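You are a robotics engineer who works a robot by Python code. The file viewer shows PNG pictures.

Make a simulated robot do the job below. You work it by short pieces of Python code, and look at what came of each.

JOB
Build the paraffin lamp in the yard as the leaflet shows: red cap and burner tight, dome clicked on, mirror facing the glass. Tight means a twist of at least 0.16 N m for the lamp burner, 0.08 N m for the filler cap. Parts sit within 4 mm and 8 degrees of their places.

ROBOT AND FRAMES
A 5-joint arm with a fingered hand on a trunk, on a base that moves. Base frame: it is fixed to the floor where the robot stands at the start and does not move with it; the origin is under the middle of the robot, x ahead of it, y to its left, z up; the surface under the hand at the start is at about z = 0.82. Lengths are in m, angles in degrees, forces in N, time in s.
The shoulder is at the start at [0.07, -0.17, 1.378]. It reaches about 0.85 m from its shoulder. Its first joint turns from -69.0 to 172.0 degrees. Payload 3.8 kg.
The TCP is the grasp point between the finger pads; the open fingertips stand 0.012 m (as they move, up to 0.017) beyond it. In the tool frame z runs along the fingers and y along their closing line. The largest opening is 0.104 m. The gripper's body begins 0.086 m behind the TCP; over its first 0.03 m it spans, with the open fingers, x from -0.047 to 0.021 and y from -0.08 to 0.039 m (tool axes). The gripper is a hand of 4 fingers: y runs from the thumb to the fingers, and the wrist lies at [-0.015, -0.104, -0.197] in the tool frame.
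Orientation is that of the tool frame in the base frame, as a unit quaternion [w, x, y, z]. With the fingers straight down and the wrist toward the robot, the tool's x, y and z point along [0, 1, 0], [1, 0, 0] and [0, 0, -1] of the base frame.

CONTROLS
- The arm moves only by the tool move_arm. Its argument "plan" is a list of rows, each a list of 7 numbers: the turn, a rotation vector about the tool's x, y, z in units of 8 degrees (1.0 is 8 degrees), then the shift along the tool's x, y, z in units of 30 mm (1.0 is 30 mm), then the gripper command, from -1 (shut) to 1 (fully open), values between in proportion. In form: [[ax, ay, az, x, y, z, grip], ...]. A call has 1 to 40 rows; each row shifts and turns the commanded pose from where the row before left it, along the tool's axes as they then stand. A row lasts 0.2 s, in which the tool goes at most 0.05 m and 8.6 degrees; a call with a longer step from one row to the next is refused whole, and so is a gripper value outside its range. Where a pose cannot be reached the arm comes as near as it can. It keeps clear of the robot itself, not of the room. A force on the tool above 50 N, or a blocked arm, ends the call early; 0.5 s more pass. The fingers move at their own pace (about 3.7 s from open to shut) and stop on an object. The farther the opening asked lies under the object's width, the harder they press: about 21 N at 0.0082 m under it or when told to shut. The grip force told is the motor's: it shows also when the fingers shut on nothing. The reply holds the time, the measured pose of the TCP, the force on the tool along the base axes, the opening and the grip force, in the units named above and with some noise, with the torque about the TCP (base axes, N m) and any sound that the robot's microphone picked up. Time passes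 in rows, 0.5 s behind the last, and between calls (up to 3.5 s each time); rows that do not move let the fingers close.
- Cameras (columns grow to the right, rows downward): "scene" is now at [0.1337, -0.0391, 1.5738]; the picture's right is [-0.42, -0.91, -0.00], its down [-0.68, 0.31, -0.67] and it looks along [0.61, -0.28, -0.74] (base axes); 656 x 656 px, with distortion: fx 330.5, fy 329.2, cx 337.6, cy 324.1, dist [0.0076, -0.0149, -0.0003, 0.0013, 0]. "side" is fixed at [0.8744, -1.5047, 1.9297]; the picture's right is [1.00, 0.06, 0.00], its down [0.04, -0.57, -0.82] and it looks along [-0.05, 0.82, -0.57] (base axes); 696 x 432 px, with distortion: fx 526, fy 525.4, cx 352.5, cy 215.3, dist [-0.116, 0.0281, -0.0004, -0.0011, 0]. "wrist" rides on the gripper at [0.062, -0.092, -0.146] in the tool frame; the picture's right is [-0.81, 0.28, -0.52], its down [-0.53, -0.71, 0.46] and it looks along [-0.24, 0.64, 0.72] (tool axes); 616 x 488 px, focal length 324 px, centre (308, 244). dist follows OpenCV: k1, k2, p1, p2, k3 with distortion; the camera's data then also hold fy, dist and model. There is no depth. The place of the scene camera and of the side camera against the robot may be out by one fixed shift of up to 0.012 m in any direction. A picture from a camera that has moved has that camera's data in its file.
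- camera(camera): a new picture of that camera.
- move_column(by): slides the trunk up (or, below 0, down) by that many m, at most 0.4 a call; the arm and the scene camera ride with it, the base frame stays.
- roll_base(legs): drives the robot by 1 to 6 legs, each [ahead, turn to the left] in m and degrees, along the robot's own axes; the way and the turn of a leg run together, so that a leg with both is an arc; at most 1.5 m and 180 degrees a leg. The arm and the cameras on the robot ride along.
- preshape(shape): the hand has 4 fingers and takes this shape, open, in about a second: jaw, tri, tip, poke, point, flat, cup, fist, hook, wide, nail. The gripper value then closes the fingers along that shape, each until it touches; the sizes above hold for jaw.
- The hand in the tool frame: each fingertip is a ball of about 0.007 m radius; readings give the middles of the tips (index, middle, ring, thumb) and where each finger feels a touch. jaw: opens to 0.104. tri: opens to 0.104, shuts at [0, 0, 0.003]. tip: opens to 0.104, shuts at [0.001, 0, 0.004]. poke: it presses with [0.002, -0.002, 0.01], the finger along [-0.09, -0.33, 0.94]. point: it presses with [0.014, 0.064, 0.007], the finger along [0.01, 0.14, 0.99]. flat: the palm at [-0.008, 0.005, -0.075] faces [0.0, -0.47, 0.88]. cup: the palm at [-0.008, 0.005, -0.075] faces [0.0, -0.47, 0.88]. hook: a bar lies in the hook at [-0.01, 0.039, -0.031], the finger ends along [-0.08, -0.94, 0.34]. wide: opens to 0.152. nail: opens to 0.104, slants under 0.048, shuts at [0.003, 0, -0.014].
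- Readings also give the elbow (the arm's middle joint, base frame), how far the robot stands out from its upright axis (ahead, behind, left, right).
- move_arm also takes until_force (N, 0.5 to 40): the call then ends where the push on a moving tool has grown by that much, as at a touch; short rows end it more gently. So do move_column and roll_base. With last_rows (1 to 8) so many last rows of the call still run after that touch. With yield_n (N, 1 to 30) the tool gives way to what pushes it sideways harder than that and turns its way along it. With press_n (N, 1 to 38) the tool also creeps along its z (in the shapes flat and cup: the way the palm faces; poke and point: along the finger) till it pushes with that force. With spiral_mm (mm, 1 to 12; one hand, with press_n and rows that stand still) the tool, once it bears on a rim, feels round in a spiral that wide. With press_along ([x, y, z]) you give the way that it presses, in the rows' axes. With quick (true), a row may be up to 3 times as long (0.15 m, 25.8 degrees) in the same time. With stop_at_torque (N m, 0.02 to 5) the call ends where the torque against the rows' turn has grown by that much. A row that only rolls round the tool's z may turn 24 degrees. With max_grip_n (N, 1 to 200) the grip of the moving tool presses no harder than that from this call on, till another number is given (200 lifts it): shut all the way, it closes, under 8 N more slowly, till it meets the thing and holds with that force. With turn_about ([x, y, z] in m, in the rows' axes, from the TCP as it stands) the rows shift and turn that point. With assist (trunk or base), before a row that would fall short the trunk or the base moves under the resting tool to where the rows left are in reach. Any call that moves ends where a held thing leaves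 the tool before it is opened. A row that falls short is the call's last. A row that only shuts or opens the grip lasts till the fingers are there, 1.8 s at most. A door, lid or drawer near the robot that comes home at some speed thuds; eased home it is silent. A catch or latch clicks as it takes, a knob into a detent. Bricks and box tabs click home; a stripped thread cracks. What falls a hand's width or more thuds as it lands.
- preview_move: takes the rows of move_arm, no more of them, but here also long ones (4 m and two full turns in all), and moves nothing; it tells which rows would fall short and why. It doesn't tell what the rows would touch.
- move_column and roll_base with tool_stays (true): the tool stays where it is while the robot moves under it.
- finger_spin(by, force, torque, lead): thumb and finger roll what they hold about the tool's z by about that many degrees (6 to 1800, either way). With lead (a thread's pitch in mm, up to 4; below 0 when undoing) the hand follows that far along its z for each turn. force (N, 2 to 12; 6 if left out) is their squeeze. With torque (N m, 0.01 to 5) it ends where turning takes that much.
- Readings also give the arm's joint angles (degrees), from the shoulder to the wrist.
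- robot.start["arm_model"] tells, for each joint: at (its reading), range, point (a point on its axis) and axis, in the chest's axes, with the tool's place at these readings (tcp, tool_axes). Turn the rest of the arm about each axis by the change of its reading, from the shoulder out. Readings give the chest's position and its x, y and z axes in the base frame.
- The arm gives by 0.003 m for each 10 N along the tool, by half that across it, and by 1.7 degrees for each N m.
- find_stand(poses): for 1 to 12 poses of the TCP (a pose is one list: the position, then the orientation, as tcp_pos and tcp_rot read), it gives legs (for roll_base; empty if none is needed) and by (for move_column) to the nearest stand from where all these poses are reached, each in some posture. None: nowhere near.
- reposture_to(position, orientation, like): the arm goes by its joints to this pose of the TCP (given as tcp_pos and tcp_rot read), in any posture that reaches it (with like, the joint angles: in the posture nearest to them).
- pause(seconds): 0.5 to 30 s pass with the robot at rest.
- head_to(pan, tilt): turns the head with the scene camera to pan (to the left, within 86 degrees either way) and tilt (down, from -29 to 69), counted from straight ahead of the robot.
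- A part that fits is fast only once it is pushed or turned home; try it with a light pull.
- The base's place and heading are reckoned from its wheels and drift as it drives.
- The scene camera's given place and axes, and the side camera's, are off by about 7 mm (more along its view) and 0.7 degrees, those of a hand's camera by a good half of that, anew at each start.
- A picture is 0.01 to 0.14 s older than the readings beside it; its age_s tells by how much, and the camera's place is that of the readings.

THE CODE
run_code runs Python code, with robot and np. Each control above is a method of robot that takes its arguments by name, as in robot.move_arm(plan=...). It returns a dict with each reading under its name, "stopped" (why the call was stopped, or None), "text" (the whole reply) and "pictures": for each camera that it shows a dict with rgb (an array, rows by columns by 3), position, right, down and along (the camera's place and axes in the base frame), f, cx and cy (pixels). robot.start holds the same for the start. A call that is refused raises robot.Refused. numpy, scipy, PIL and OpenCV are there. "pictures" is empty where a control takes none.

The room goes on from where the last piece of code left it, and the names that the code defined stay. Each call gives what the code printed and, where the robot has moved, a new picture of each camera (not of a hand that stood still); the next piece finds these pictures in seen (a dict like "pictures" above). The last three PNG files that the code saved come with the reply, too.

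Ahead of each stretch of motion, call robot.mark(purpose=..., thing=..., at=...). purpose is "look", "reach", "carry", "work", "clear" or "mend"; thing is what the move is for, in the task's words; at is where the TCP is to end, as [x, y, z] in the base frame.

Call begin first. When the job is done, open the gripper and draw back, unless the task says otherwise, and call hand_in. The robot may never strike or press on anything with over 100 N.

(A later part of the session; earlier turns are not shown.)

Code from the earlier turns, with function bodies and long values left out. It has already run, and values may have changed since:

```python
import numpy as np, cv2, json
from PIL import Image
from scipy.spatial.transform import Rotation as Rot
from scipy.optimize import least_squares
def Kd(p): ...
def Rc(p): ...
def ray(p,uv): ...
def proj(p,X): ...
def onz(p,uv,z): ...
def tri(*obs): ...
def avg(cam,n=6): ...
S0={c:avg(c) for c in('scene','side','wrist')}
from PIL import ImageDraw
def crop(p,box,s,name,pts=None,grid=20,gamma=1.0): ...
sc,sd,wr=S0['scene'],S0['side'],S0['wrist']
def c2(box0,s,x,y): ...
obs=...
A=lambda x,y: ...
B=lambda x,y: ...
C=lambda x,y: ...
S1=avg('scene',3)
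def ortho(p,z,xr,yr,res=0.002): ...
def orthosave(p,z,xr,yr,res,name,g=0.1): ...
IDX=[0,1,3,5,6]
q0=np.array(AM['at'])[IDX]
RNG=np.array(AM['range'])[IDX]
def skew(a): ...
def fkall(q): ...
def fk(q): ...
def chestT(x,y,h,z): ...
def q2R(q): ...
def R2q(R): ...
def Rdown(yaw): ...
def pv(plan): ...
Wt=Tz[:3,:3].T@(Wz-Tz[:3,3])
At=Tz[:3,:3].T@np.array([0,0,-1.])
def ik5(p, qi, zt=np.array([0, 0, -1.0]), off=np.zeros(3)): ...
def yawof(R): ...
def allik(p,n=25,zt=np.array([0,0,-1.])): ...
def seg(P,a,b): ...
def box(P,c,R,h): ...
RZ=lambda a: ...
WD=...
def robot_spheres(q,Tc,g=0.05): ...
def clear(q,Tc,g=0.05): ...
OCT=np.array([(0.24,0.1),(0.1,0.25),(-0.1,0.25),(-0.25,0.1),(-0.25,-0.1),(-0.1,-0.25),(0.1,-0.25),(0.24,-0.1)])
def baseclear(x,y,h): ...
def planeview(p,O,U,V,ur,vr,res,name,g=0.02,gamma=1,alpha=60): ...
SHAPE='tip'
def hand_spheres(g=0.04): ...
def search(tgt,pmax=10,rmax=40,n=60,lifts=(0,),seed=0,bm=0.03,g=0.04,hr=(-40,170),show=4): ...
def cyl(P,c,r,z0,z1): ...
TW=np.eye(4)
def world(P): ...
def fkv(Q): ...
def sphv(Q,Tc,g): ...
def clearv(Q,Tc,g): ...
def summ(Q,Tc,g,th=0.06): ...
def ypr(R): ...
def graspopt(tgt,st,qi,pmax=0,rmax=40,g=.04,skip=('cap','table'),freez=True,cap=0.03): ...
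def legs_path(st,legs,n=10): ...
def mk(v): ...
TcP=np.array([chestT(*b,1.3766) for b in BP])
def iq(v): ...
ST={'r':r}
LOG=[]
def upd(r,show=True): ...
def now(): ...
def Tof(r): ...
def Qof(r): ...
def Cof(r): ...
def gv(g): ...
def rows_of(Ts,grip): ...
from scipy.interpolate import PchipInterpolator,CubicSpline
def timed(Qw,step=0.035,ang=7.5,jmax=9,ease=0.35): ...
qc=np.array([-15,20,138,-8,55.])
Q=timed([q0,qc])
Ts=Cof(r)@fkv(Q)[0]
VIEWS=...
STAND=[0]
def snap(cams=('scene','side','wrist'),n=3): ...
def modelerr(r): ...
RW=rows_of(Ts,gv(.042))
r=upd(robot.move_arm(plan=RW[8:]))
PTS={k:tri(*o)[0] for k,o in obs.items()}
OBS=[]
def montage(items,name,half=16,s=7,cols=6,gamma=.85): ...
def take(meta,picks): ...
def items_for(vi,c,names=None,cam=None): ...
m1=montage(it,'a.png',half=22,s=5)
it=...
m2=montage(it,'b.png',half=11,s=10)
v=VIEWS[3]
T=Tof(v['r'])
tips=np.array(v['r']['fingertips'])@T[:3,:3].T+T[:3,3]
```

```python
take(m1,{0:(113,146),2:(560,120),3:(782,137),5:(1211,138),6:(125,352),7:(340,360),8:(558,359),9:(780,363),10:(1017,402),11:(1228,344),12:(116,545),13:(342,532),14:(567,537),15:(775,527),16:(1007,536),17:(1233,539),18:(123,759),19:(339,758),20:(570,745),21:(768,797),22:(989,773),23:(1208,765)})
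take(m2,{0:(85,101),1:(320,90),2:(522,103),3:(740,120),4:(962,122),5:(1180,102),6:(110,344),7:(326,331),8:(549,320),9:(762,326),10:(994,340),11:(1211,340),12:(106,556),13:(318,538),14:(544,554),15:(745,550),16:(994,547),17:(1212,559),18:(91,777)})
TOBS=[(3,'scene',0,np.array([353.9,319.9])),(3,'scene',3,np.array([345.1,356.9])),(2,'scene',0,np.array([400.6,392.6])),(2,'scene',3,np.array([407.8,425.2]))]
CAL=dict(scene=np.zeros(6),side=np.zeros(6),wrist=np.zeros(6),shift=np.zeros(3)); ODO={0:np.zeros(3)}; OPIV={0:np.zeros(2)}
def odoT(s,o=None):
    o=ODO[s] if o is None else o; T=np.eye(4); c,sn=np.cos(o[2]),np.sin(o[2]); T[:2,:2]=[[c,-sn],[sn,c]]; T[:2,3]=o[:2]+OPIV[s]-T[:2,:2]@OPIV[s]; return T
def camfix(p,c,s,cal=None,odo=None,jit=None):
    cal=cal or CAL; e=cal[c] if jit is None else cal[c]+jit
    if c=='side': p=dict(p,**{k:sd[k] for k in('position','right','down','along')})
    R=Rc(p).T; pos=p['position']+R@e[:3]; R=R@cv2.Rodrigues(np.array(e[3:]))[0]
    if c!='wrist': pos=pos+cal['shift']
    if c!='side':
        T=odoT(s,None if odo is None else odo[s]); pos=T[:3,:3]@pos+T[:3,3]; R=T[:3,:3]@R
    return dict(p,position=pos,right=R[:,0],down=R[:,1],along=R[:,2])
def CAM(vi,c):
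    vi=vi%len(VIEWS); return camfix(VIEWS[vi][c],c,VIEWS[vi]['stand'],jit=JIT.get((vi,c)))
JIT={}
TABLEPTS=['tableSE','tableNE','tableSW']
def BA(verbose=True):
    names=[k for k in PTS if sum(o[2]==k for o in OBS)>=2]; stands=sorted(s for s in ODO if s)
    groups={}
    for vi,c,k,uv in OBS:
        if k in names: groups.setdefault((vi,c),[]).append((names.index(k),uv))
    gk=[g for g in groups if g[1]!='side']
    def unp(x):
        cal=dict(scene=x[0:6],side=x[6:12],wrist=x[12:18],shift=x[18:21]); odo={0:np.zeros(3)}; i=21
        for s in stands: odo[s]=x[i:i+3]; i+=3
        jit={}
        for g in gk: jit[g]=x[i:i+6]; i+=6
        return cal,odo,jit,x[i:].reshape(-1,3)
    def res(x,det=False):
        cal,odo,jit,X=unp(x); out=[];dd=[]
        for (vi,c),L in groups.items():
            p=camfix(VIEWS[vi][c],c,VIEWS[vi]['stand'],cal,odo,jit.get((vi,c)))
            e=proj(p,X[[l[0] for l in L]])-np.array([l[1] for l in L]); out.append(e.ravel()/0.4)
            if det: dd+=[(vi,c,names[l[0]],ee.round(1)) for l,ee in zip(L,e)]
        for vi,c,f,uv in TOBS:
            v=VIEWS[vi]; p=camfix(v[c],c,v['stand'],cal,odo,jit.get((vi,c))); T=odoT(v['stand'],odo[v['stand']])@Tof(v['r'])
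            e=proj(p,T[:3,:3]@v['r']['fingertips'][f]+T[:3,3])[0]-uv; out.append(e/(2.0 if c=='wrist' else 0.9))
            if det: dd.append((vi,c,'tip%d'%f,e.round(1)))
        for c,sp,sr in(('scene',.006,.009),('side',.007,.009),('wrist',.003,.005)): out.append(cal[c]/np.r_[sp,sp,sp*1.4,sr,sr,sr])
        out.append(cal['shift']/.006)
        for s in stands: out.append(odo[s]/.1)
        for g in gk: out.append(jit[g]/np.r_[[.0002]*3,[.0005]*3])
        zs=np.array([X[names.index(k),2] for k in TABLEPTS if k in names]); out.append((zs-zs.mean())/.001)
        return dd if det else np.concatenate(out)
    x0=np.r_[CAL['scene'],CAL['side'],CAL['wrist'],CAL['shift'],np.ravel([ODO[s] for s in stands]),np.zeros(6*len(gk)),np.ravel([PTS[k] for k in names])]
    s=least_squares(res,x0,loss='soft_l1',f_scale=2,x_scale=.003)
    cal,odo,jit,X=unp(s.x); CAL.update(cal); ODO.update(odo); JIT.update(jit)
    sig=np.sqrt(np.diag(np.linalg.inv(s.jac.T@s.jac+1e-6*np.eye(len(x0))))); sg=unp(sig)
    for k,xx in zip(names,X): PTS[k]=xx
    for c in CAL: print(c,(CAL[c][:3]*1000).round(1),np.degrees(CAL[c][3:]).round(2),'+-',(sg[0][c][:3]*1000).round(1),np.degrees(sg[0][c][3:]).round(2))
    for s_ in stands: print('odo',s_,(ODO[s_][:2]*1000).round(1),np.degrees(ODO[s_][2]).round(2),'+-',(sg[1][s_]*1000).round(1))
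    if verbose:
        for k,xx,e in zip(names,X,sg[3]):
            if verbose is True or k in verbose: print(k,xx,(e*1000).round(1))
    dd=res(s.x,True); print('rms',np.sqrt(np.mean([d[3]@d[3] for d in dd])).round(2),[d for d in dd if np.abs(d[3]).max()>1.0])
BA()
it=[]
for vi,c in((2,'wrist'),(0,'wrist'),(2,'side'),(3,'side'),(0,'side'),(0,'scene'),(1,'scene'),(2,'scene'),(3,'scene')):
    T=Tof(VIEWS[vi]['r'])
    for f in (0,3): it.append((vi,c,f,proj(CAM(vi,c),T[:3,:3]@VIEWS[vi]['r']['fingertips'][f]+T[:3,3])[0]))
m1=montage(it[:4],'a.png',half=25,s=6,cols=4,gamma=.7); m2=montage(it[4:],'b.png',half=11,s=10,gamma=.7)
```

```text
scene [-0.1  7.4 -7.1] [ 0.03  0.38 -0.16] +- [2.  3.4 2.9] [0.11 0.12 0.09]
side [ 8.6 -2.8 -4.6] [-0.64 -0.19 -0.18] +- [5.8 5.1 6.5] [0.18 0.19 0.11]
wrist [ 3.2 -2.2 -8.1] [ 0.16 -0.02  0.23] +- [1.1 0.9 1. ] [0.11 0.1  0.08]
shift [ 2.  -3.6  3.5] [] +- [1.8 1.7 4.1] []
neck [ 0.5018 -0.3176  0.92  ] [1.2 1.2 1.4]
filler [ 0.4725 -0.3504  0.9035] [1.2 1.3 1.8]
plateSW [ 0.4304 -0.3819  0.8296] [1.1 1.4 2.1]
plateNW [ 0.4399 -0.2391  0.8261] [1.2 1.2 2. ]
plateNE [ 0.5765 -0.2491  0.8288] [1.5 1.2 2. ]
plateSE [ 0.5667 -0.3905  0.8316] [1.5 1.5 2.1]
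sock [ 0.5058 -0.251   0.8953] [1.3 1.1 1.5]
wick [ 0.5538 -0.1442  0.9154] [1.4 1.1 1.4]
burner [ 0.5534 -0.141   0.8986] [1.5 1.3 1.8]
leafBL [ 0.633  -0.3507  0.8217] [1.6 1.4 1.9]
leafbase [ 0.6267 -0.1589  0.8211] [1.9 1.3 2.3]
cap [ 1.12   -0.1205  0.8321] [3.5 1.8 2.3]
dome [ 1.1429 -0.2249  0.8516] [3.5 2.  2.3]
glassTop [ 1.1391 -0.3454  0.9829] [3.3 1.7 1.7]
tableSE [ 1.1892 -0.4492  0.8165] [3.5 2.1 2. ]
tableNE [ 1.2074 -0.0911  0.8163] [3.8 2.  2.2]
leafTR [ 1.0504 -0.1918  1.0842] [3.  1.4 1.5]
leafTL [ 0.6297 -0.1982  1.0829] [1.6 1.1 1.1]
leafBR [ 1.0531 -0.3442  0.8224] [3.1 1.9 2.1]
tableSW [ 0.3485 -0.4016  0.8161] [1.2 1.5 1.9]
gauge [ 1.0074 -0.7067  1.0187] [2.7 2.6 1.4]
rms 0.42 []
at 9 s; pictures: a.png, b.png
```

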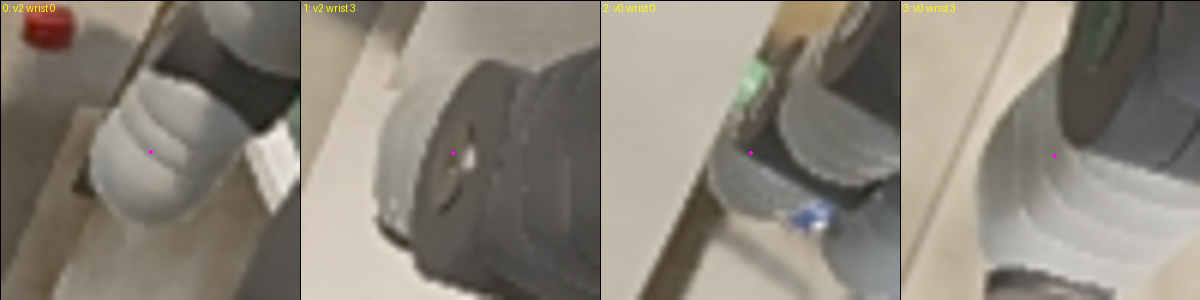

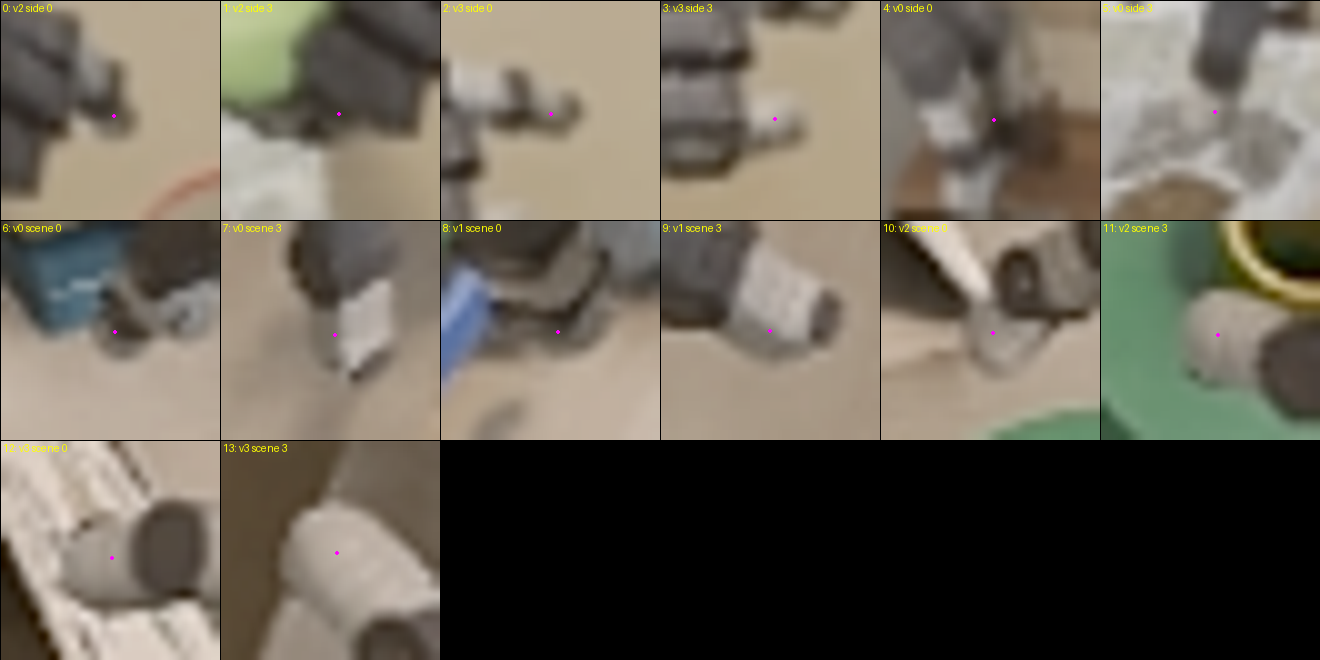

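```python
sc0,sd0,sc2,w2,w3=CAM(0,'scene'),CAM(0,'side'),CAM(3,'scene'),CAM(2,'wrist'),CAM(3,'wrist')
def vline(*obs):
    A_=[];b=[]
    for p,uv in obs:
        r=ray(p,uv); n=np.array([-r[1],r[0]]);n/=np.linalg.norm(n);A_.append(n);b.append(n@p['position'][:2])
    x=np.linalg.lstsq(np.array(A_),np.array(b),rcond=None)[0]; return x,(np.array(A_)@x-b)*1000
print(vline((w2,(288.3,239)),(w2,(315,5.5)),(sd0,proj(sd,[1.229,-.06,1.0])[0]),(sd0,proj(sd,[1.231,-.06,1.5])[0]),(sc0,proj(sc,[1.22,-.081,1.0])[0])))
print(vline((w2,(288.3,239)),(w2,(315,5.5)),(sd0,proj(sd,[1.229,-.06,1.0])[0]),(sd0,proj(sd,[1.231,-.06,1.5])[0])))
print('leg1',onz(sc2,(402,565),0),'leg2',onz(sc2,(511,459),0),'post',onz(sc2,(323,611),0),onz(sc2,(301,629),0),onz(sc2,(269,641),0))
print('plinth',onz(sc0,(430,368),0),onz(sc0,(402,377),0))
for z in(.7,.75,.8): print('t2',onz(sc2,(583,371),z),onz(sc2,(495,281),z))
print('pipe',tri((sc0,(406,160)),(sd0,(450,303)),(CAM(0,'wrist'),(597,100)))[0],tri((sc0,(393,128)),(sd0,(508,290)))[0],vline((w3,(437,22)),(sd0,(570,10)),(sc0,(404,10))))
print('mirror',tri((sd0,(255.5,215.5)),(w2,(186.5,382))))
crop(VIEWS[3]['side'],(225,195,305,300),10,'a.png',grid=10)
crop(VIEWS[2]['wrist'],(130,310,330,488),6,'b.png',grid=10)
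```

```text
(array([ 1.2315, -0.0863]), array([-1.5074,  0.2171,  0.1635,  0.1262,  1.2027]))
(array([ 1.2319, -0.0856]), array([-0.8629,  0.8623,  0.0195, -0.0178]))
leg1 [ 0.3871 -0.3682  0.    ] leg2 [ 0.6503 -1.0631  0.    ] post [ 0.3314 -0.0332  0.    ] [0.3029 0.0539 0.    ] [0.2999 0.1676 0.    ]
plinth [ 0.8779 -0.9852  0.    ] [ 0.8932 -0.8063  0.    ]
t2 [ 0.6311 -1.0496  0.7   ] [ 1.1892 -1.0843  0.7   ]
t2 [ 0.6032 -0.9918  0.75  ] [ 1.1299 -1.0246  0.75  ]
t2 [ 0.5753 -0.9341  0.8   ] [ 1.0705 -0.9649  0.8   ]
pipe [ 1.0349 -0.7049  1.1478] [ 1.1479 -0.7171  1.2023] (array([ 1.1494, -0.7145]), array([ 3.6704,  0.0007, -3.6703]))
mirror (array([ 0.4771, -0.1459,  0.953 ]), [array([-0. ,  0.1]), array([-0.2, -0.4])])
at 9 s; pictures: a.png, b.png
```

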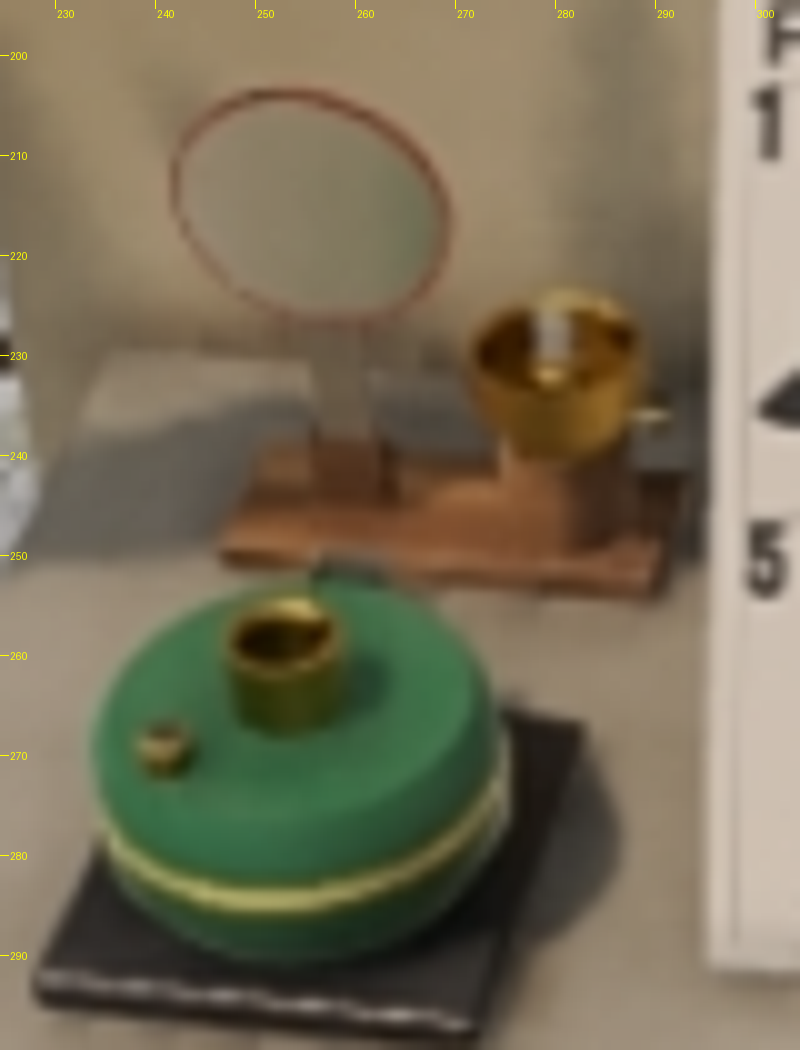

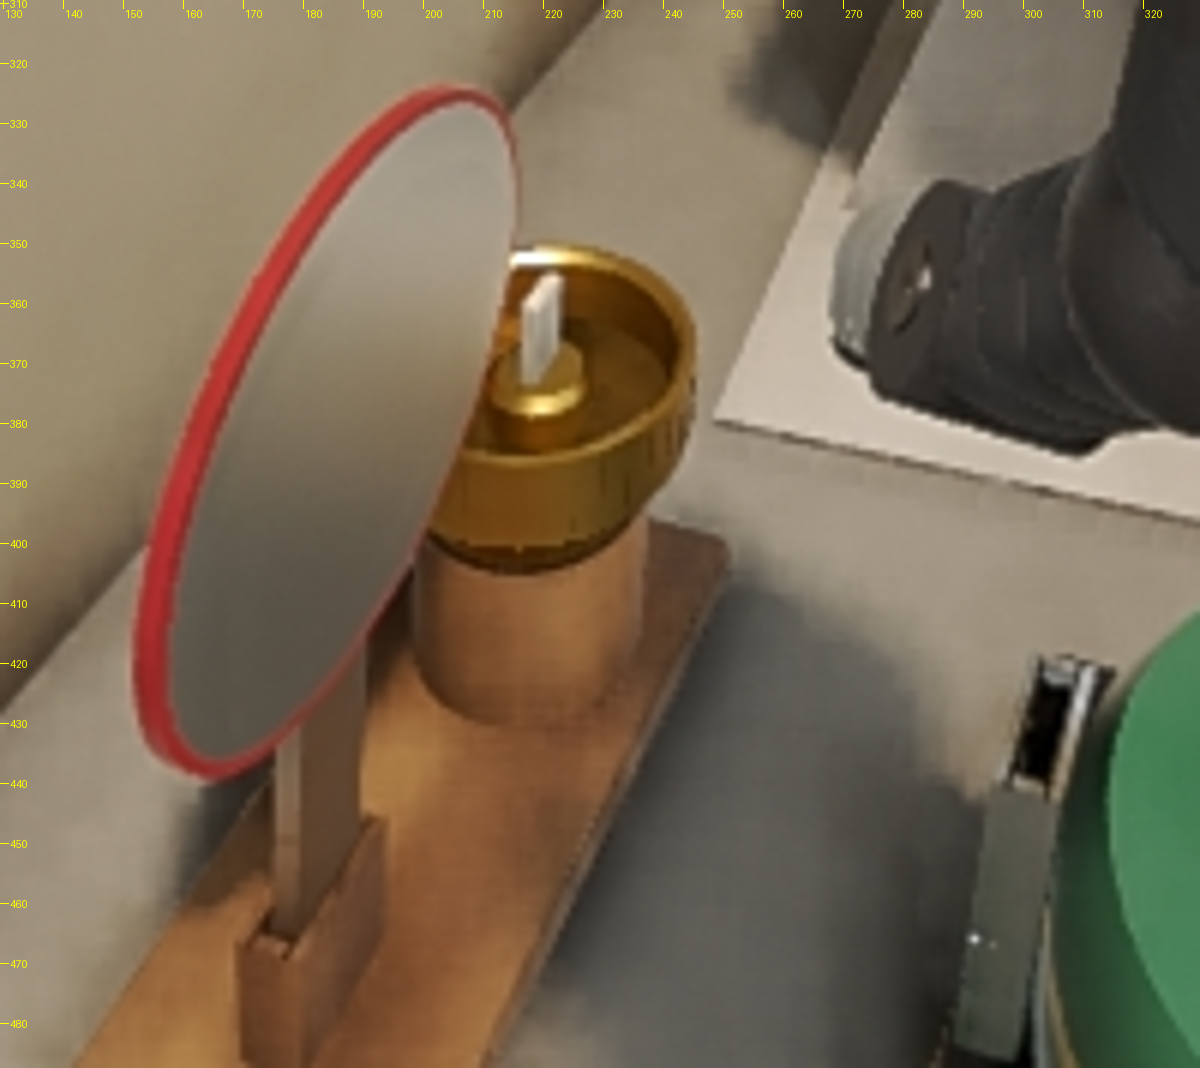

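```python
WD.update(zt=0.8165,BL=np.array([0.632,-0.3505,0.819]),BR=np.array([1.052,-0.344,0.819]),TR=np.array([1.050,-0.191,1.084]),glass=np.array([1.139,-0.3455]),dome=np.array([1.143,-0.225]),cap=np.array([1.120,-0.1205]),corner=np.array([1.2315,-0.086,0]),tank=np.array([0.502,-0.3176]),burner=np.array([0.554,-0.144]),mirror=np.array([0.477,-0.144,0.953]))
_world0=world
def world(P):
    D=_world0(P); P=P@TW[:3,:3].T+TW[:3,3]-[0.007,-0.012,0]
    D['pipe']=np.min([seg(P,(1.027,-.693,.4),(1.027,-.693,1.145))-.02,seg(P,(1.027,-.693,1.145),(1.141,-.703,1.2))-.02,seg(P,(1.141,-.703,1.2),(1.141,-.703,2.5))-.02,seg(P,(1.005,-.695,1.02),(1.02,-.695,1.02))-.035,seg(P,(1.0,-.695,.8),(1.0,-.79,.8))-.02],0)
    return D
def baseclear(x,y,h):
    c=np.array([x,y]); R=0.275
    o=OCT@RZ(h)[:2,:2].T+c
    return np.array([np.linalg.norm(c-[0.395,-0.37])-.02-R,np.linalg.norm(c-[0.655,-1.07])-.02-R,(0.906+0.058*(o[:,1]+0.54)-o[:,0]).min()-0.005])
st0=ST['r']['robot x, y, heading']
s=least_squares(lambda v:legs_path(st0,mk(v))[-1,:2]-[.562,-.692],[.4,.7]); LEG=[[float(a),float(b)] for a,b in mk(s.x)]; print(LEG)
L1=LEG[:2]+[[LEG[2][0]*95/127,95]]
BP=legs_path(st0,LEG); print(np.min([baseclear(*b) for b in BP],0),summ(np.tile(Qof(ST['r']),(len(BP),1)),np.array([chestT(*b,1.377) for b in BP]),.04,.1))
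e=legs_path(st0,L1)[-1]; print(e)
robot.mark(purpose='reach',thing='red filler cap',at=[float(x) for x in (chestT(*e,1.377)@fk(qc))[:3,3]])
r=upd(robot.roll_base(legs=L1))
def newstand():
    s=STAND[0]+1; T=odoT(STAND[0]); STAND[0]=s; c=np.array(ST['r']['robot x, y, heading'][:2]); OPIV[s]=c
    ODO[s]=np.r_[T[:2,:2]@c+T[:2,3]-c,np.arctan2(T[1,0],T[0,0])]
newstand(); v=snap()
print({k:x for k,x in v['side'].items() if k in('position','along')},r['chest axes'])
m1=montage(items_for(4,'scene',cam=CAM(4,'scene')),'a.png',half=22,s=5)
```

```text
[[-0.05, -85.0], [0.5054726323712943, 0.0], [0.7323556098431768, 127.0], [0.0, 75.0]]
[0.0677 0.0735 0.0605] {'nwall': (0.081, 0, 22), 'pipe': (0.067, 30, 0)}
[ 0.3982 -0.7716  9.9   ]
{'stopped': None, 't': 19.6, 'tcp_pos': [0.8966, -0.8248, 1.2455], 'wrist_force': [-0.5, 0.6, 0.9], 'ft_torque': [0.03, 0.01, -0.03], 'finger_gap': 0.0409, 'gripper_force': 0.1, 'fingertips': [[-0.0001, 0.029, 0.0041], [-0.0086, -0.004, -0.0473], [-0.025, -0.0071, -0.0545], [0.0003, -0.0292, 0.0026]], 'joint angles': [-15.0, 20.3, 0.0, 138.2, 0.0, -8.3, 55.2], 'trunk travel left (down, up)': [-0.83, 0.11], 'robot x, y, heading': [0.4185, -0.7662, 10.0], 'chest position': [0.4173, -0.7686, 1.3772], 'cut short': 'leg 3'} ypr [-31.9  57.4  31. ]
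view 4
{'position': array([ 0.8745, -1.5047,  1.9297]), 'along': array([-0.0522,  0.8208, -0.5689])} [[0.985, 0.1728, -0.0003], [-0.1728, 0.985, 0.0001], [0.0003, -0.0001, 1.0]]
at 20 s; pictures: scene, wrist, side, a.png
```

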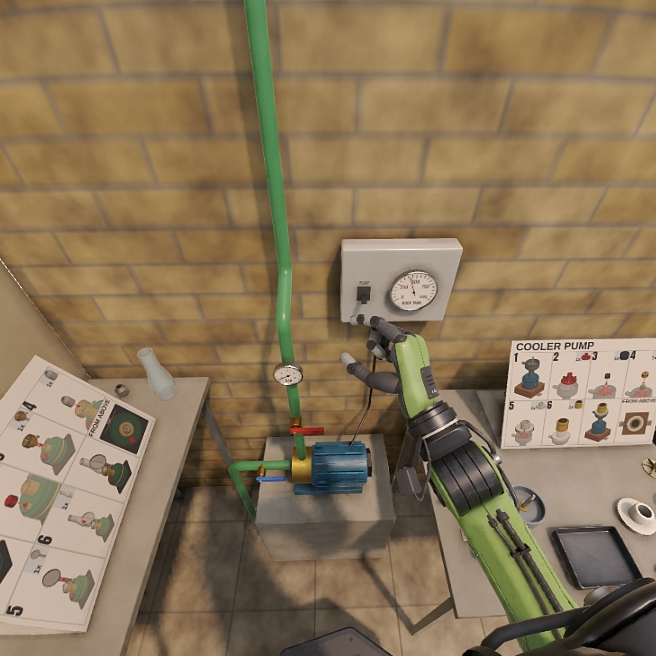

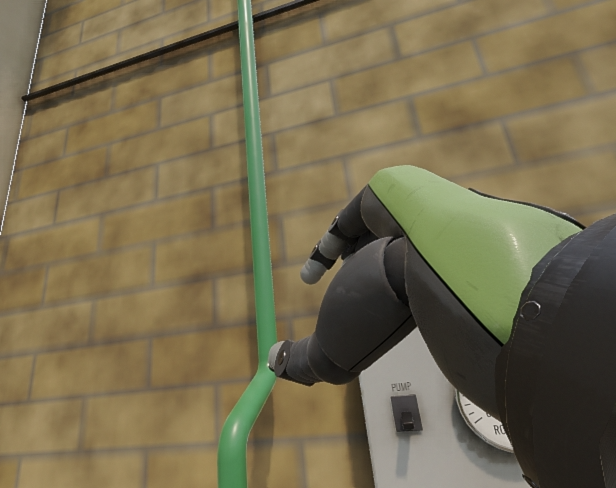

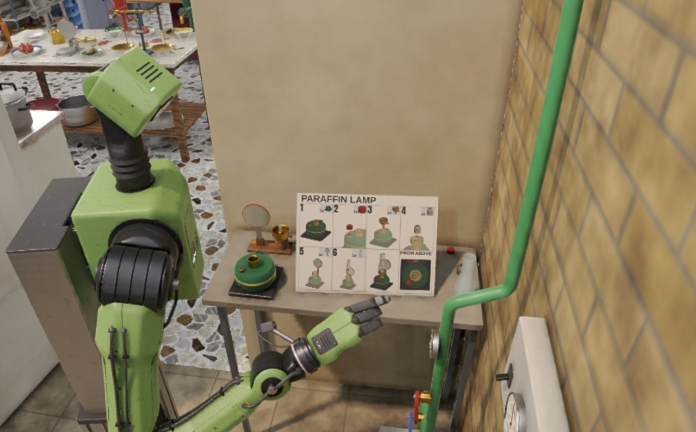

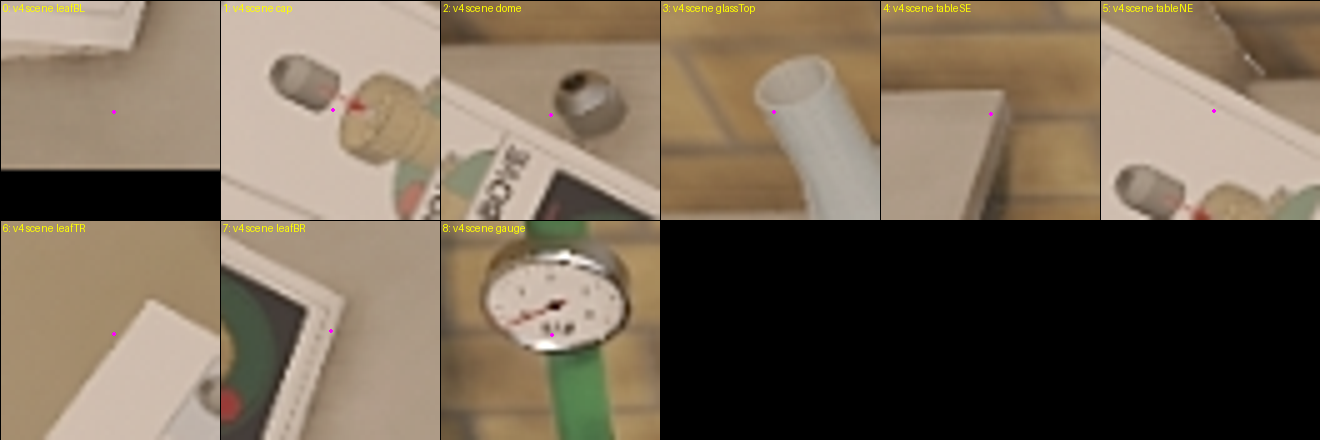

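```python
print(r['text'])
take(m1,{0:(133,50),2:(572,85),3:(795,84),4:(1005,91),6:(150,298),7:(345,298),8:(556,305)})
BA(['cap','dome','glassTop','leafTR','leafBR','leafBL'])
def truestand():
    T=odoT(STAND[0])@Cof(ST['r']); return np.array([T[0,3],T[1,3],np.degrees(np.arctan2(T[1,0],T[0,0])),T[2,3]])
print(truestand())
p=CAM(4,'scene')
print('plinth',onz(p,(275,560),0),onz(p,(386,556),0),'leg2',onz(p,(414,629),0),'t2',onz(p,(456,618),.7))
u=WD['BR']-WD['BL'];vv=WD['TR']-WD['BR']
planeview(p,WD['BL'],u/np.linalg.norm(u),-vv/np.linalg.norm(vv),(0,.43),(-.31,0),.00033,'a.png',g=1,alpha=0)
it=[]
T=odoT(1)@Tof(r)
for f in (0,3): it.append((4,'side',f,proj(CAM(4,'side'),T[:3,:3]@r['fingertips'][f]+T[:3,3])[0]))
it+=items_for(4,'scene',['dome'],p)
m2=montage(it,'b.png',half=11,s=14,cols=3)
```

```text
t: 19.6
tcp_pos: [0.8966, -0.8248, 1.2455]
tcp_rot: [0.084, 0.477, 0.592, 0.644]
wrist_force: [-0.5, 0.6, 0.9]
ft_torque: [0.03, 0.01, -0.03]
finger_gap: 0.0409
gripper_force: 0.1
shape: tip
fingertips: [[-0.0001, 0.029, 0.0041], [-0.0086, -0.004, -0.0473], [-0.025, -0.0071, -0.0545], [0.0003, -0.0292, 0.0026]]
joint angles: [-15.0, 20.3, 0.0, 138.2, 0.0, -8.3, 55.2]
elbow: [0.4841, -1.0472, 1.0624]
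trunk travel left (down, up): [-0.83, 0.11]
robot x, y, heading: [0.4185, -0.7662, 10.0]
stands out: [0.49, 0.272, 0.309, 0.352]
chest position: [0.4173, -0.7686, 1.3772]
chest axes: [[0.985, 0.1728, -0.0003], [-0.1728, 0.985, 0.0001], [0.0003, -0.0001, 1.0]]
head pan, tilt: [-15.0, 42.0]
cut short: leg 3
scene [-0.1  8.3 -6.9] [ 0.06  0.38 -0.15] +- [1.8 3.2 2.9] [0.09 0.11 0.08]
side [ 7.5 -4.2 -5.7] [-0.7  -0.14 -0.17] +- [5.  5.  6.5] [0.17 0.16 0.1 ]
wrist [ 3.2 -2.2 -8. ] [0.18 0.   0.24] +- [1.1 0.9 0.9] [0.11 0.1  0.08]
shift [ 2.2 -3.6  4. ] [] +- [1.6 1.5 4.1] []
odo 1 [-15.3  -1.3] 0.35 +- [2.  3.  2.5]
leafBL [ 0.6328 -0.3508  0.8219] [1.6 1.3 1.8]
cap [ 1.1209 -0.1207  0.832 ] [3.4 1.7 2.3]
dome [ 1.144  -0.2252  0.8516] [3.3 1.8 2.2]
glassTop [ 1.14   -0.3458  0.9829] [3.1 1.6 1.6]
leafTR [ 1.0515 -0.1921  1.0842] [2.9 1.4 1.5]
leafBR [ 1.0538 -0.3439  0.8226] [2.9 1.8 2.1]
rms 0.42 []
[ 0.402  -0.7699 10.2955  1.3772]
plinth [ 0.906  -0.5611  0.    ] [ 0.8828 -1.0056  0.    ] leg2 [ 0.6553 -1.062   0.    ] t2 [ 0.6135 -1.0225  0.7   ]
at 20 s; pictures: a.png, b.png
```

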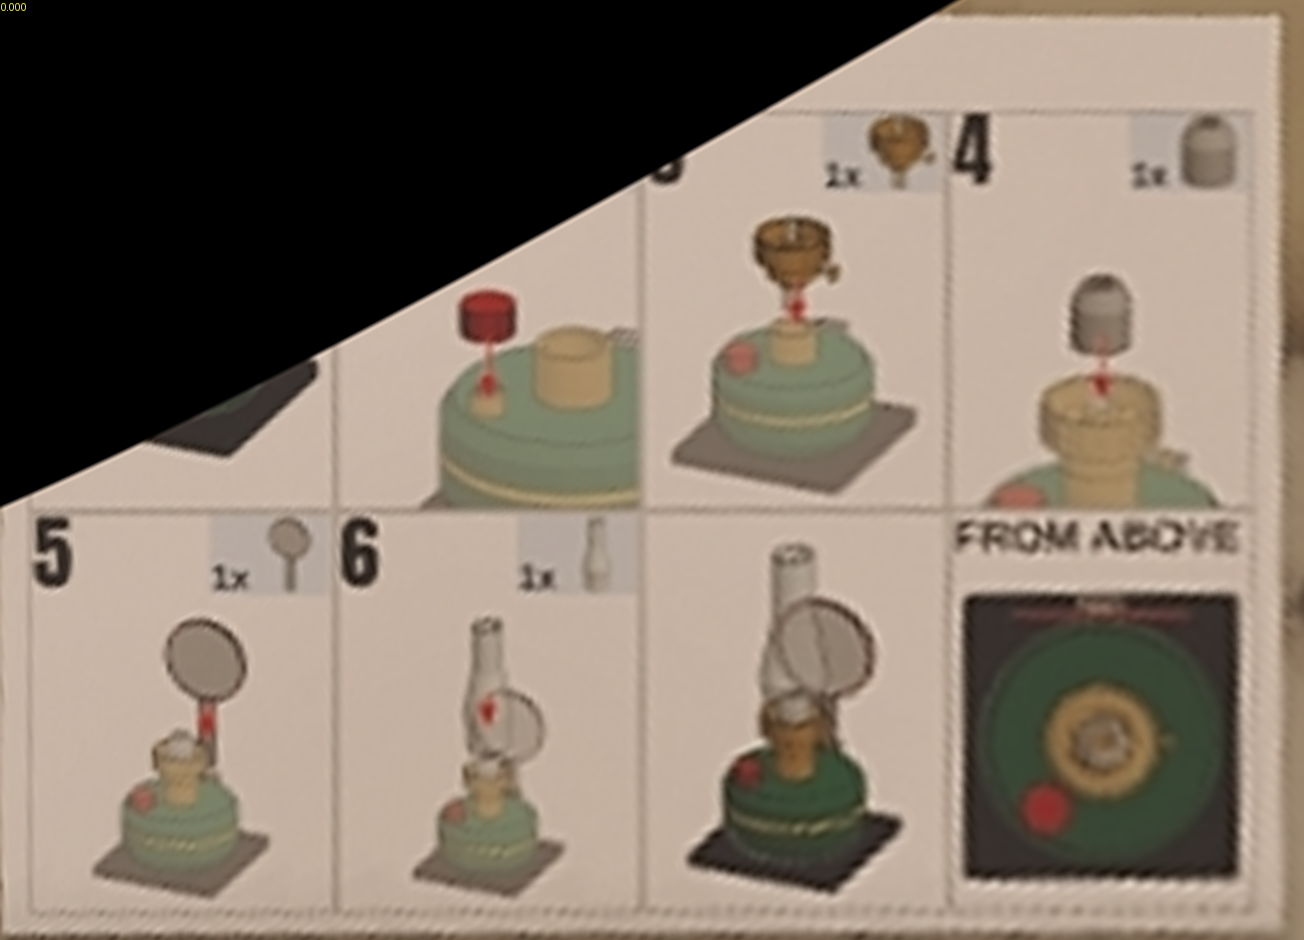

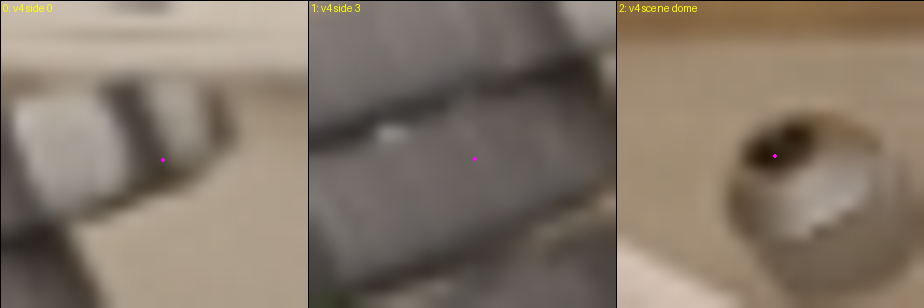

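```python
vi,c,k,u0,v0,X,Y,s_=m2[0]; TOBS.append((4,'side',0,np.array([u0+182/14-.5,v0+125/14-.5])))
def ontool(vi,c,uv,x):
    p=CAM(vi,c); T=odoT(VIEWS[vi]['stand'])@Tof(VIEWS[vi]['r']); o=T[:3,:3].T@(p['position']-T[:3,3]); d=T[:3,:3].T@ray(p,uv); return o+d*(x-o[0])/d[0]
for n,(x,y),xx in(('DIP',(128,92),.011),('PIP',(202,107),.015),('MCP',(335,190),.018),('thIP',(83,345),.01),('thMCP',(175,395),.005),('thbase',(290,412),.005),('cam',(365,905),.066),('cable',(428,1000),.07),('knuck',(430,180),0)):
    print(n,ontool(3,'scene',c2((335,300),5,x,y),xx))
```

```text
DIP [ 0.011   0.0362 -0.0115]
PIP [ 0.015   0.0406 -0.0381]
MCP [ 0.018   0.0337 -0.0833]
thIP [ 0.01   -0.0376 -0.0191]
thMCP [ 0.005  -0.0402 -0.0493]
thbase [ 0.005  -0.0295 -0.0835]
cam [ 0.066  -0.1006 -0.1618]
cable [ 0.07   -0.1082 -0.1816]
knuck [ 0.      0.0413 -0.0988]
at 20 s; pictures: none, as the robot has not moved
```

```python
HELD=[]
def hand_spheres(g=0.04):
    L=[(-0.015,-0.104,-0.197,0.048),(-0.015,-0.068,-0.149,0.039),(-0.013,-0.04,-0.122,.03),(-0.013,-0.012,-0.108,.03)]
    for x,xt in((0.012,0.006 if SHAPE=='jaw' else 0),(-0.012,-0.011),(-0.036,-0.028)):
        L+=[(x*.8-.002,0.008,-0.098,.017),(x,0.03,-0.087,.012)]
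        if SHAPE=='jaw' or x>0 or (SHAPE=='tri' and x>-.02):
            e=0.0 if x>0 else 0.012
            L+=[(.65*x+.35*xt,0.029+g*0.26+e,-0.038,.009),(.3*x+.7*xt,0.016+g*0.45+e*.6,-0.012,.008),(xt,g/2+.008,0.004,.007)]
        else: L+=[(x,0.02,-0.06,.011),(x,0.018,-0.042,.011),(x,-0.005,-0.048,.009)]
    L+=[(0,-0.03,-0.083,.016),(0,-0.03-g*0.25,-0.05,.011),(0,-0.021-g*0.4,-0.019,.009),(0,-g/2-.009,0.002,.009)]
    L+=[(0.066,-0.101,-0.16,.021)]
    return np.array(L+HELD)
def plan_path(qa,qb,Tc,g,N=12,want=0.04,init=None,skip=(),small=('cap','dome','table'),wc=300,wq=np.array([1,1,1,.6,.4]),extra=None,wsm=0.012):
    Q0=np.linspace(qa,qb,N+1) if init is None else np.array(init)
    def full(v): return np.r_[[qa],v.reshape(-1,5),[qb]]
    def dense(Q): 
        o=np.empty((2*len(Q)-1,5)); o[::2]=Q; o[1::2]=(Q[1:]+Q[:-1])/2; return o
    def res(v):
        Q=full(v); D,T=clearv(dense(Q),Tc,g)
        pen=sum(np.maximum((wsm if k in small else want)-d,0)**2 for k,d in D.items() if k not in skip)
        out=[(np.diff(Q,axis=0)*wq).ravel()/10,(np.diff(Q,2,axis=0)*wq).ravel()/4,np.diff(T[::2,:3,3],axis=0).ravel()*15,wc*np.sqrt((pen**2).sum(1))/0.02]
        if extra: out.append(extra(Q,T))
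        return np.concatenate(out)
    n=len(Q0)-2
    s=least_squares(res,np.clip(Q0[1:-1],RNG[:,0]+2.1,RNG[:,1]-2.1).ravel(),bounds=(np.tile(RNG[:,0]+2,n),np.tile(RNG[:,1]-2,n)),max_nfev=80)
    return full(s.x),s.cost
def showpath(Q,Tc,g,th=.04):
    for q in Q:
        T=Tc@fk(q); print(q.round(0),T[:3,3].round(3),ypr(T),{k:(v[0],v[2]) for k,v in summ(q,Tc,g,th).items()})
BA(False)
for h in (110,117,124):
    c,qg,Tcg,e=graspopt(np.array([1.1205,-.1205,.829]),(.562,-.692,h,1.25),[-42,85,55,30,38],pmax=0.1); print(h,c,qg.round(0),Tcg[2,3],ypr(Tcg@fk(qg)),summ(qg,Tcg,.04))
c,qg,Tcg,e=graspopt(np.array([1.1205,-.1205,.829]),(.562,-.692,117,1.25),[-42,85,55,30,38],pmax=0.1)
qnow=Qof(ST['r'])
for mid in ([-5,80,70,0,30],[-20,100,70,0,60]):
    Q,c=plan_path(qnow,qg,Tcg,.04,init=np.r_[np.linspace(qnow,mid,8),np.linspace(mid,qg,9)[1:]]); print(c); showpath(Q,Tcg,.04)
```

```text
scene [-0.6  7.8 -7.4] [ 0.05  0.39 -0.18] +- [1.8 3.1 2.9] [0.09 0.11 0.08]
side [ 6.  -1.4 -3.6] [-0.55 -0.13 -0.19] +- [4.5 4.5 6.3] [0.14 0.15 0.1 ]
wrist [ 3.3 -2.1 -8. ] [ 0.16 -0.01  0.21] +- [1.1 0.8 0.9] [0.11 0.1  0.08]
shift [ 2.5 -4.5  2.6] [] +- [1.6 1.4 4. ] []
odo 1 [-15.1   0. ] 0.38 +- [1.9 2.9 2.4]
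rms 0.45 [(0, 'side', 'gauge', array([ 0.3, -1.1])), (4, 'side', 'tip0', array([-0.6,  1.1]))]
110 0.01453315730476605 [-41.  82.  55.  32.  36.] 1.2159305050961056 [142.1  -0.1 -34.3] {'leaf': (0.04, 0, 23), 'nwall': (0.015, 0, 17), 'ewall': (0.032, 0, 0), 'glass': (0.015, 0, 38), 'dome': (0.037, 0, 20), 'cap': (0.007, 0, 22), 'table': (0.002, 0, 22)}
117 0.01509625197507362 [-38.  71.  44.  35.  30.] 1.2673698513153515 [140.1  -0.1 -35.5] {'leaf': (0.032, 0, 23), 'nwall': (0.015, 0, 17), 'ewall': (0.038, 0, 0), 'glass': (0.015, 0, 0), 'dome': (0.036, 0, 20), 'cap': (0.007, 0, 22), 'table': (0.002, 0, 22)}
124 0.01465332895558728 [-32.  62.  29.  37.  27.] 1.3136900026175755 [134.7  -0.1 -36.3] {'leaf': (0.015, 0, 23), 'nwall': (0.013, 0, 8), 'ewall': (0.054, 0, 0), 'glass': (0.015, 0, 0), 'dome': (0.036, 0, 20), 'cap': (0.007, 0, 22), 'table': (0.002, 0, 22)}
108750.90324823967
[-15.  20. 138.  -8.  55.] [ 0.475 -0.216  1.136] [75.1 57.4 31. ] {}
[  4.  20. 130. -20.  44.] [ 0.468 -0.116  1.178] [76.5 66.2 20.2] {'leaf': (0.039, 0)}
[ 16.  29. 124. -14.  49.] [ 0.48  -0.082  1.265] [60.4 77.3 12.3] {'leaf': (0.032, 37), 'nwall': (0.024, 17)}
[  8.  60. 112.  35.  88.] [ 0.528 -0.163  1.264] [133.1  80.5   6.7] {'leaf': (0.034, 37)}
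[  5.  62. 109.  27.  67.] [ 0.544 -0.1    1.222] [-176.4   75.5   -6.3] {'leaf': (0.025, 37), 'nwall': (0.023, 17)}
[ -4.  72. 108.  30.  58.] [ 0.565 -0.102  1.166] [-169.8   60.1  -16.2] {'leaf': (0.026, 23), 'nwall': (0.028, 17)}
[  4.  65. 105.  35.  64.] [ 0.562 -0.097  1.206] [-163.7   71.3  -11.3] {'leaf': (0.022, 37), 'nwall': (0.02, 17)}
[  7.  86. 109.  53.   7.] [ 0.562 -0.159  1.294] [-116.8    5.   -83.7] {}
[-12.  26.  85.  30.  29.] [ 0.581 -0.107  0.86 ] [122.   62.9   3.2] {'leaf': (-0.036, 38), 'prop': (-0.022, 0), 'nwall': (0.039, 8), 'table': (-0.009, 0), 'burner': (-0.0, 6)}
[-12.  24.  85.  23.  33.] [ 0.578 -0.101  0.841] [110.9  56.9   9.1] {'leaf': (-0.034, 38), 'prop': (-0.023, 0), 'nwall': (0.029, 8), 'table': (-0.01, 0), 'burner': (0.002, 22)}
[-28.  63.  44.  28.  17.] [ 1.102 -0.11   0.791] [139.3   0.7 -43.1] {'leaf': (0.003, 0), 'nwall': (0.005, 8), 'glass': (0.009, 38), 'dome': (0.027, 1), 'cap': (0.007, 18), 'table': (-0.021, 21)}
[-34.  70.  42.  31.  18.] [ 1.143 -0.109  0.832] [142.4  -5.9 -44.7] {'leaf': (0.037, 38), 'nwall': (0.003, 8), 'ewall': (0.039, 0), 'glass': (0.007, 23), 'cap': (0.005, 7), 'table': (0.003, 8)}
[-35.  70.  43.  33.  21.] [ 1.125 -0.112  0.828] [144.   -3.4 -41.8] {'leaf': (0.033, 0), 'nwall': (0.008, 8), 'glass': (0.009, 23), 'cap': (0.008, 22), 'table': (0.0, 8)}
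[-35.  70.  44.  35.  18.] [ 1.115 -0.11   0.829] [147.6  -3.8 -42.8] {'leaf': (0.03, 0), 'nwall': (0.008, 8), 'glass': (0.009, 23), 'cap': (-0.002, 22), 'table': (0.0, 8)}
[-36.  71.  42.  38.  22.] [ 1.114 -0.112  0.835] [147.2  -1.3 -40.4] {'leaf': (0.039, 0), 'nwall': (0.009, 8), 'ewall': (0.037, 0), 'glass': (0.01, 23), 'cap': (-0.002, 22), 'table': (0.008, 8)}
[-38.  71.  44.  35.  30.] [ 1.12  -0.121  0.829] [140.1  -0.1 -35.5] {'leaf': (0.032, 23), 'nwall': (0.015, 17), 'ewall': (0.038, 0), 'glass': (0.015, 0), 'dome': (0.036, 20), 'cap': (0.007, 22), 'table': (0.002, 22)}
2037.3605719379486
[-15.  20. 138.  -8.  55.] [ 0.475 -0.216  1.136] [75.1 57.4 31. ] {}
[  3.  27. 131. -17.  51.] [ 0.474 -0.127  1.195] [76.7 68.  19.5] {'leaf': (0.038, 0)}
[ 11.  42. 126. -10.  61.] [ 0.497 -0.1    1.257] [86.6 77.2 10.7] {'nwall': (0.034, 17)}
[  7.  65. 109.  44.  96.] [ 0.545 -0.178  1.254] [143.1  75.1  10.1] {}
[ -4.  73. 110.  30.  65.] [ 0.559 -0.114  1.17 ] [-178.    61.6  -10.3] {'nwall': (0.035, 17)}
[ -8.  80. 109.  30.  61.] [ 0.572 -0.112  1.146] [-174.5   52.3  -15.7] {'leaf': (0.038, 23), 'nwall': (0.035, 17)}
[ -7.  86. 108.  37.  40.] [ 0.574 -0.116  1.171] [-146.5   36.1  -41.6] {'leaf': (0.035, 23)}
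[-13.  87. 107.  49. -38.] [ 0.578 -0.132  1.175] [-125.8  -21.   -65.2] {'leaf': (0.038, 5), 'nwall': (0.028, 23)}
[-13.  88. 101.  51.   5.] [ 0.604 -0.111  1.148] [-129.1   11.2  -72.3] {'leaf': (0.03, 23), 'nwall': (0.028, 22)}
[-23. 101. 100.  75.  16.] [ 0.625 -0.208  1.125] [-111.2   21.   -49.8] {'leaf': (0.024, 22), 'nwall': (0.02, 0)}
[-51.  85.  44.  65.  26.] [ 1.042 -0.133  0.896] [174.7   0.5 -26.1] {'leaf': (0.021, 1), 'prop': (0.023, 6), 'nwall': (0.032, 17), 'ewall': (0.036, 0)}
[-44.  75.  48.  39.  32.] [ 1.091 -0.13   0.833] [148.1  -1.9 -30.7] {'leaf': (0.03, 1), 'nwall': (0.023, 17), 'glass': (0.019, 23), 'cap': (0.002, 22), 'table': (0.005, 8)}
[-42.  74.  48.  42.  27.] [ 1.077 -0.125  0.835] [152.9  -0.1 -32.7] {'leaf': (0.026, 1), 'nwall': (0.023, 17), 'glass': (0.02, 23), 'cap': (0.002, 22), 'table': (0.008, 22)}
[-43.  75.  48.  42.  29.] [ 1.077 -0.127  0.837] [152.3  -0.2 -31.4] {'leaf': (0.026, 1), 'nwall': (0.023, 17), 'glass': (0.02, 23), 'cap': (0.003, 22), 'table': (0.01, 22)}
[-43.  75.  47.  44.  33.] [ 1.077 -0.13   0.838] [149.7   1.8 -28.8] {'leaf': (0.028, 1), 'nwall': (0.024, 17), 'glass': (0.02, 23), 'cap': (0.007, 22), 'table': (0.01, 22)}
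[-38.  71.  44.  35.  30.] [ 1.12  -0.121  0.829] [140.1  -0.1 -35.5] {'leaf': (0.032, 23), 'nwall': (0.015, 17), 'ewall': (0.038, 0), 'glass': (0.015, 0), 'dome': (0.036, 20), 'cap': (0.007, 22), 'table': (0.002, 22)}
at 20 s; pictures: none, as the robot has not moved
```

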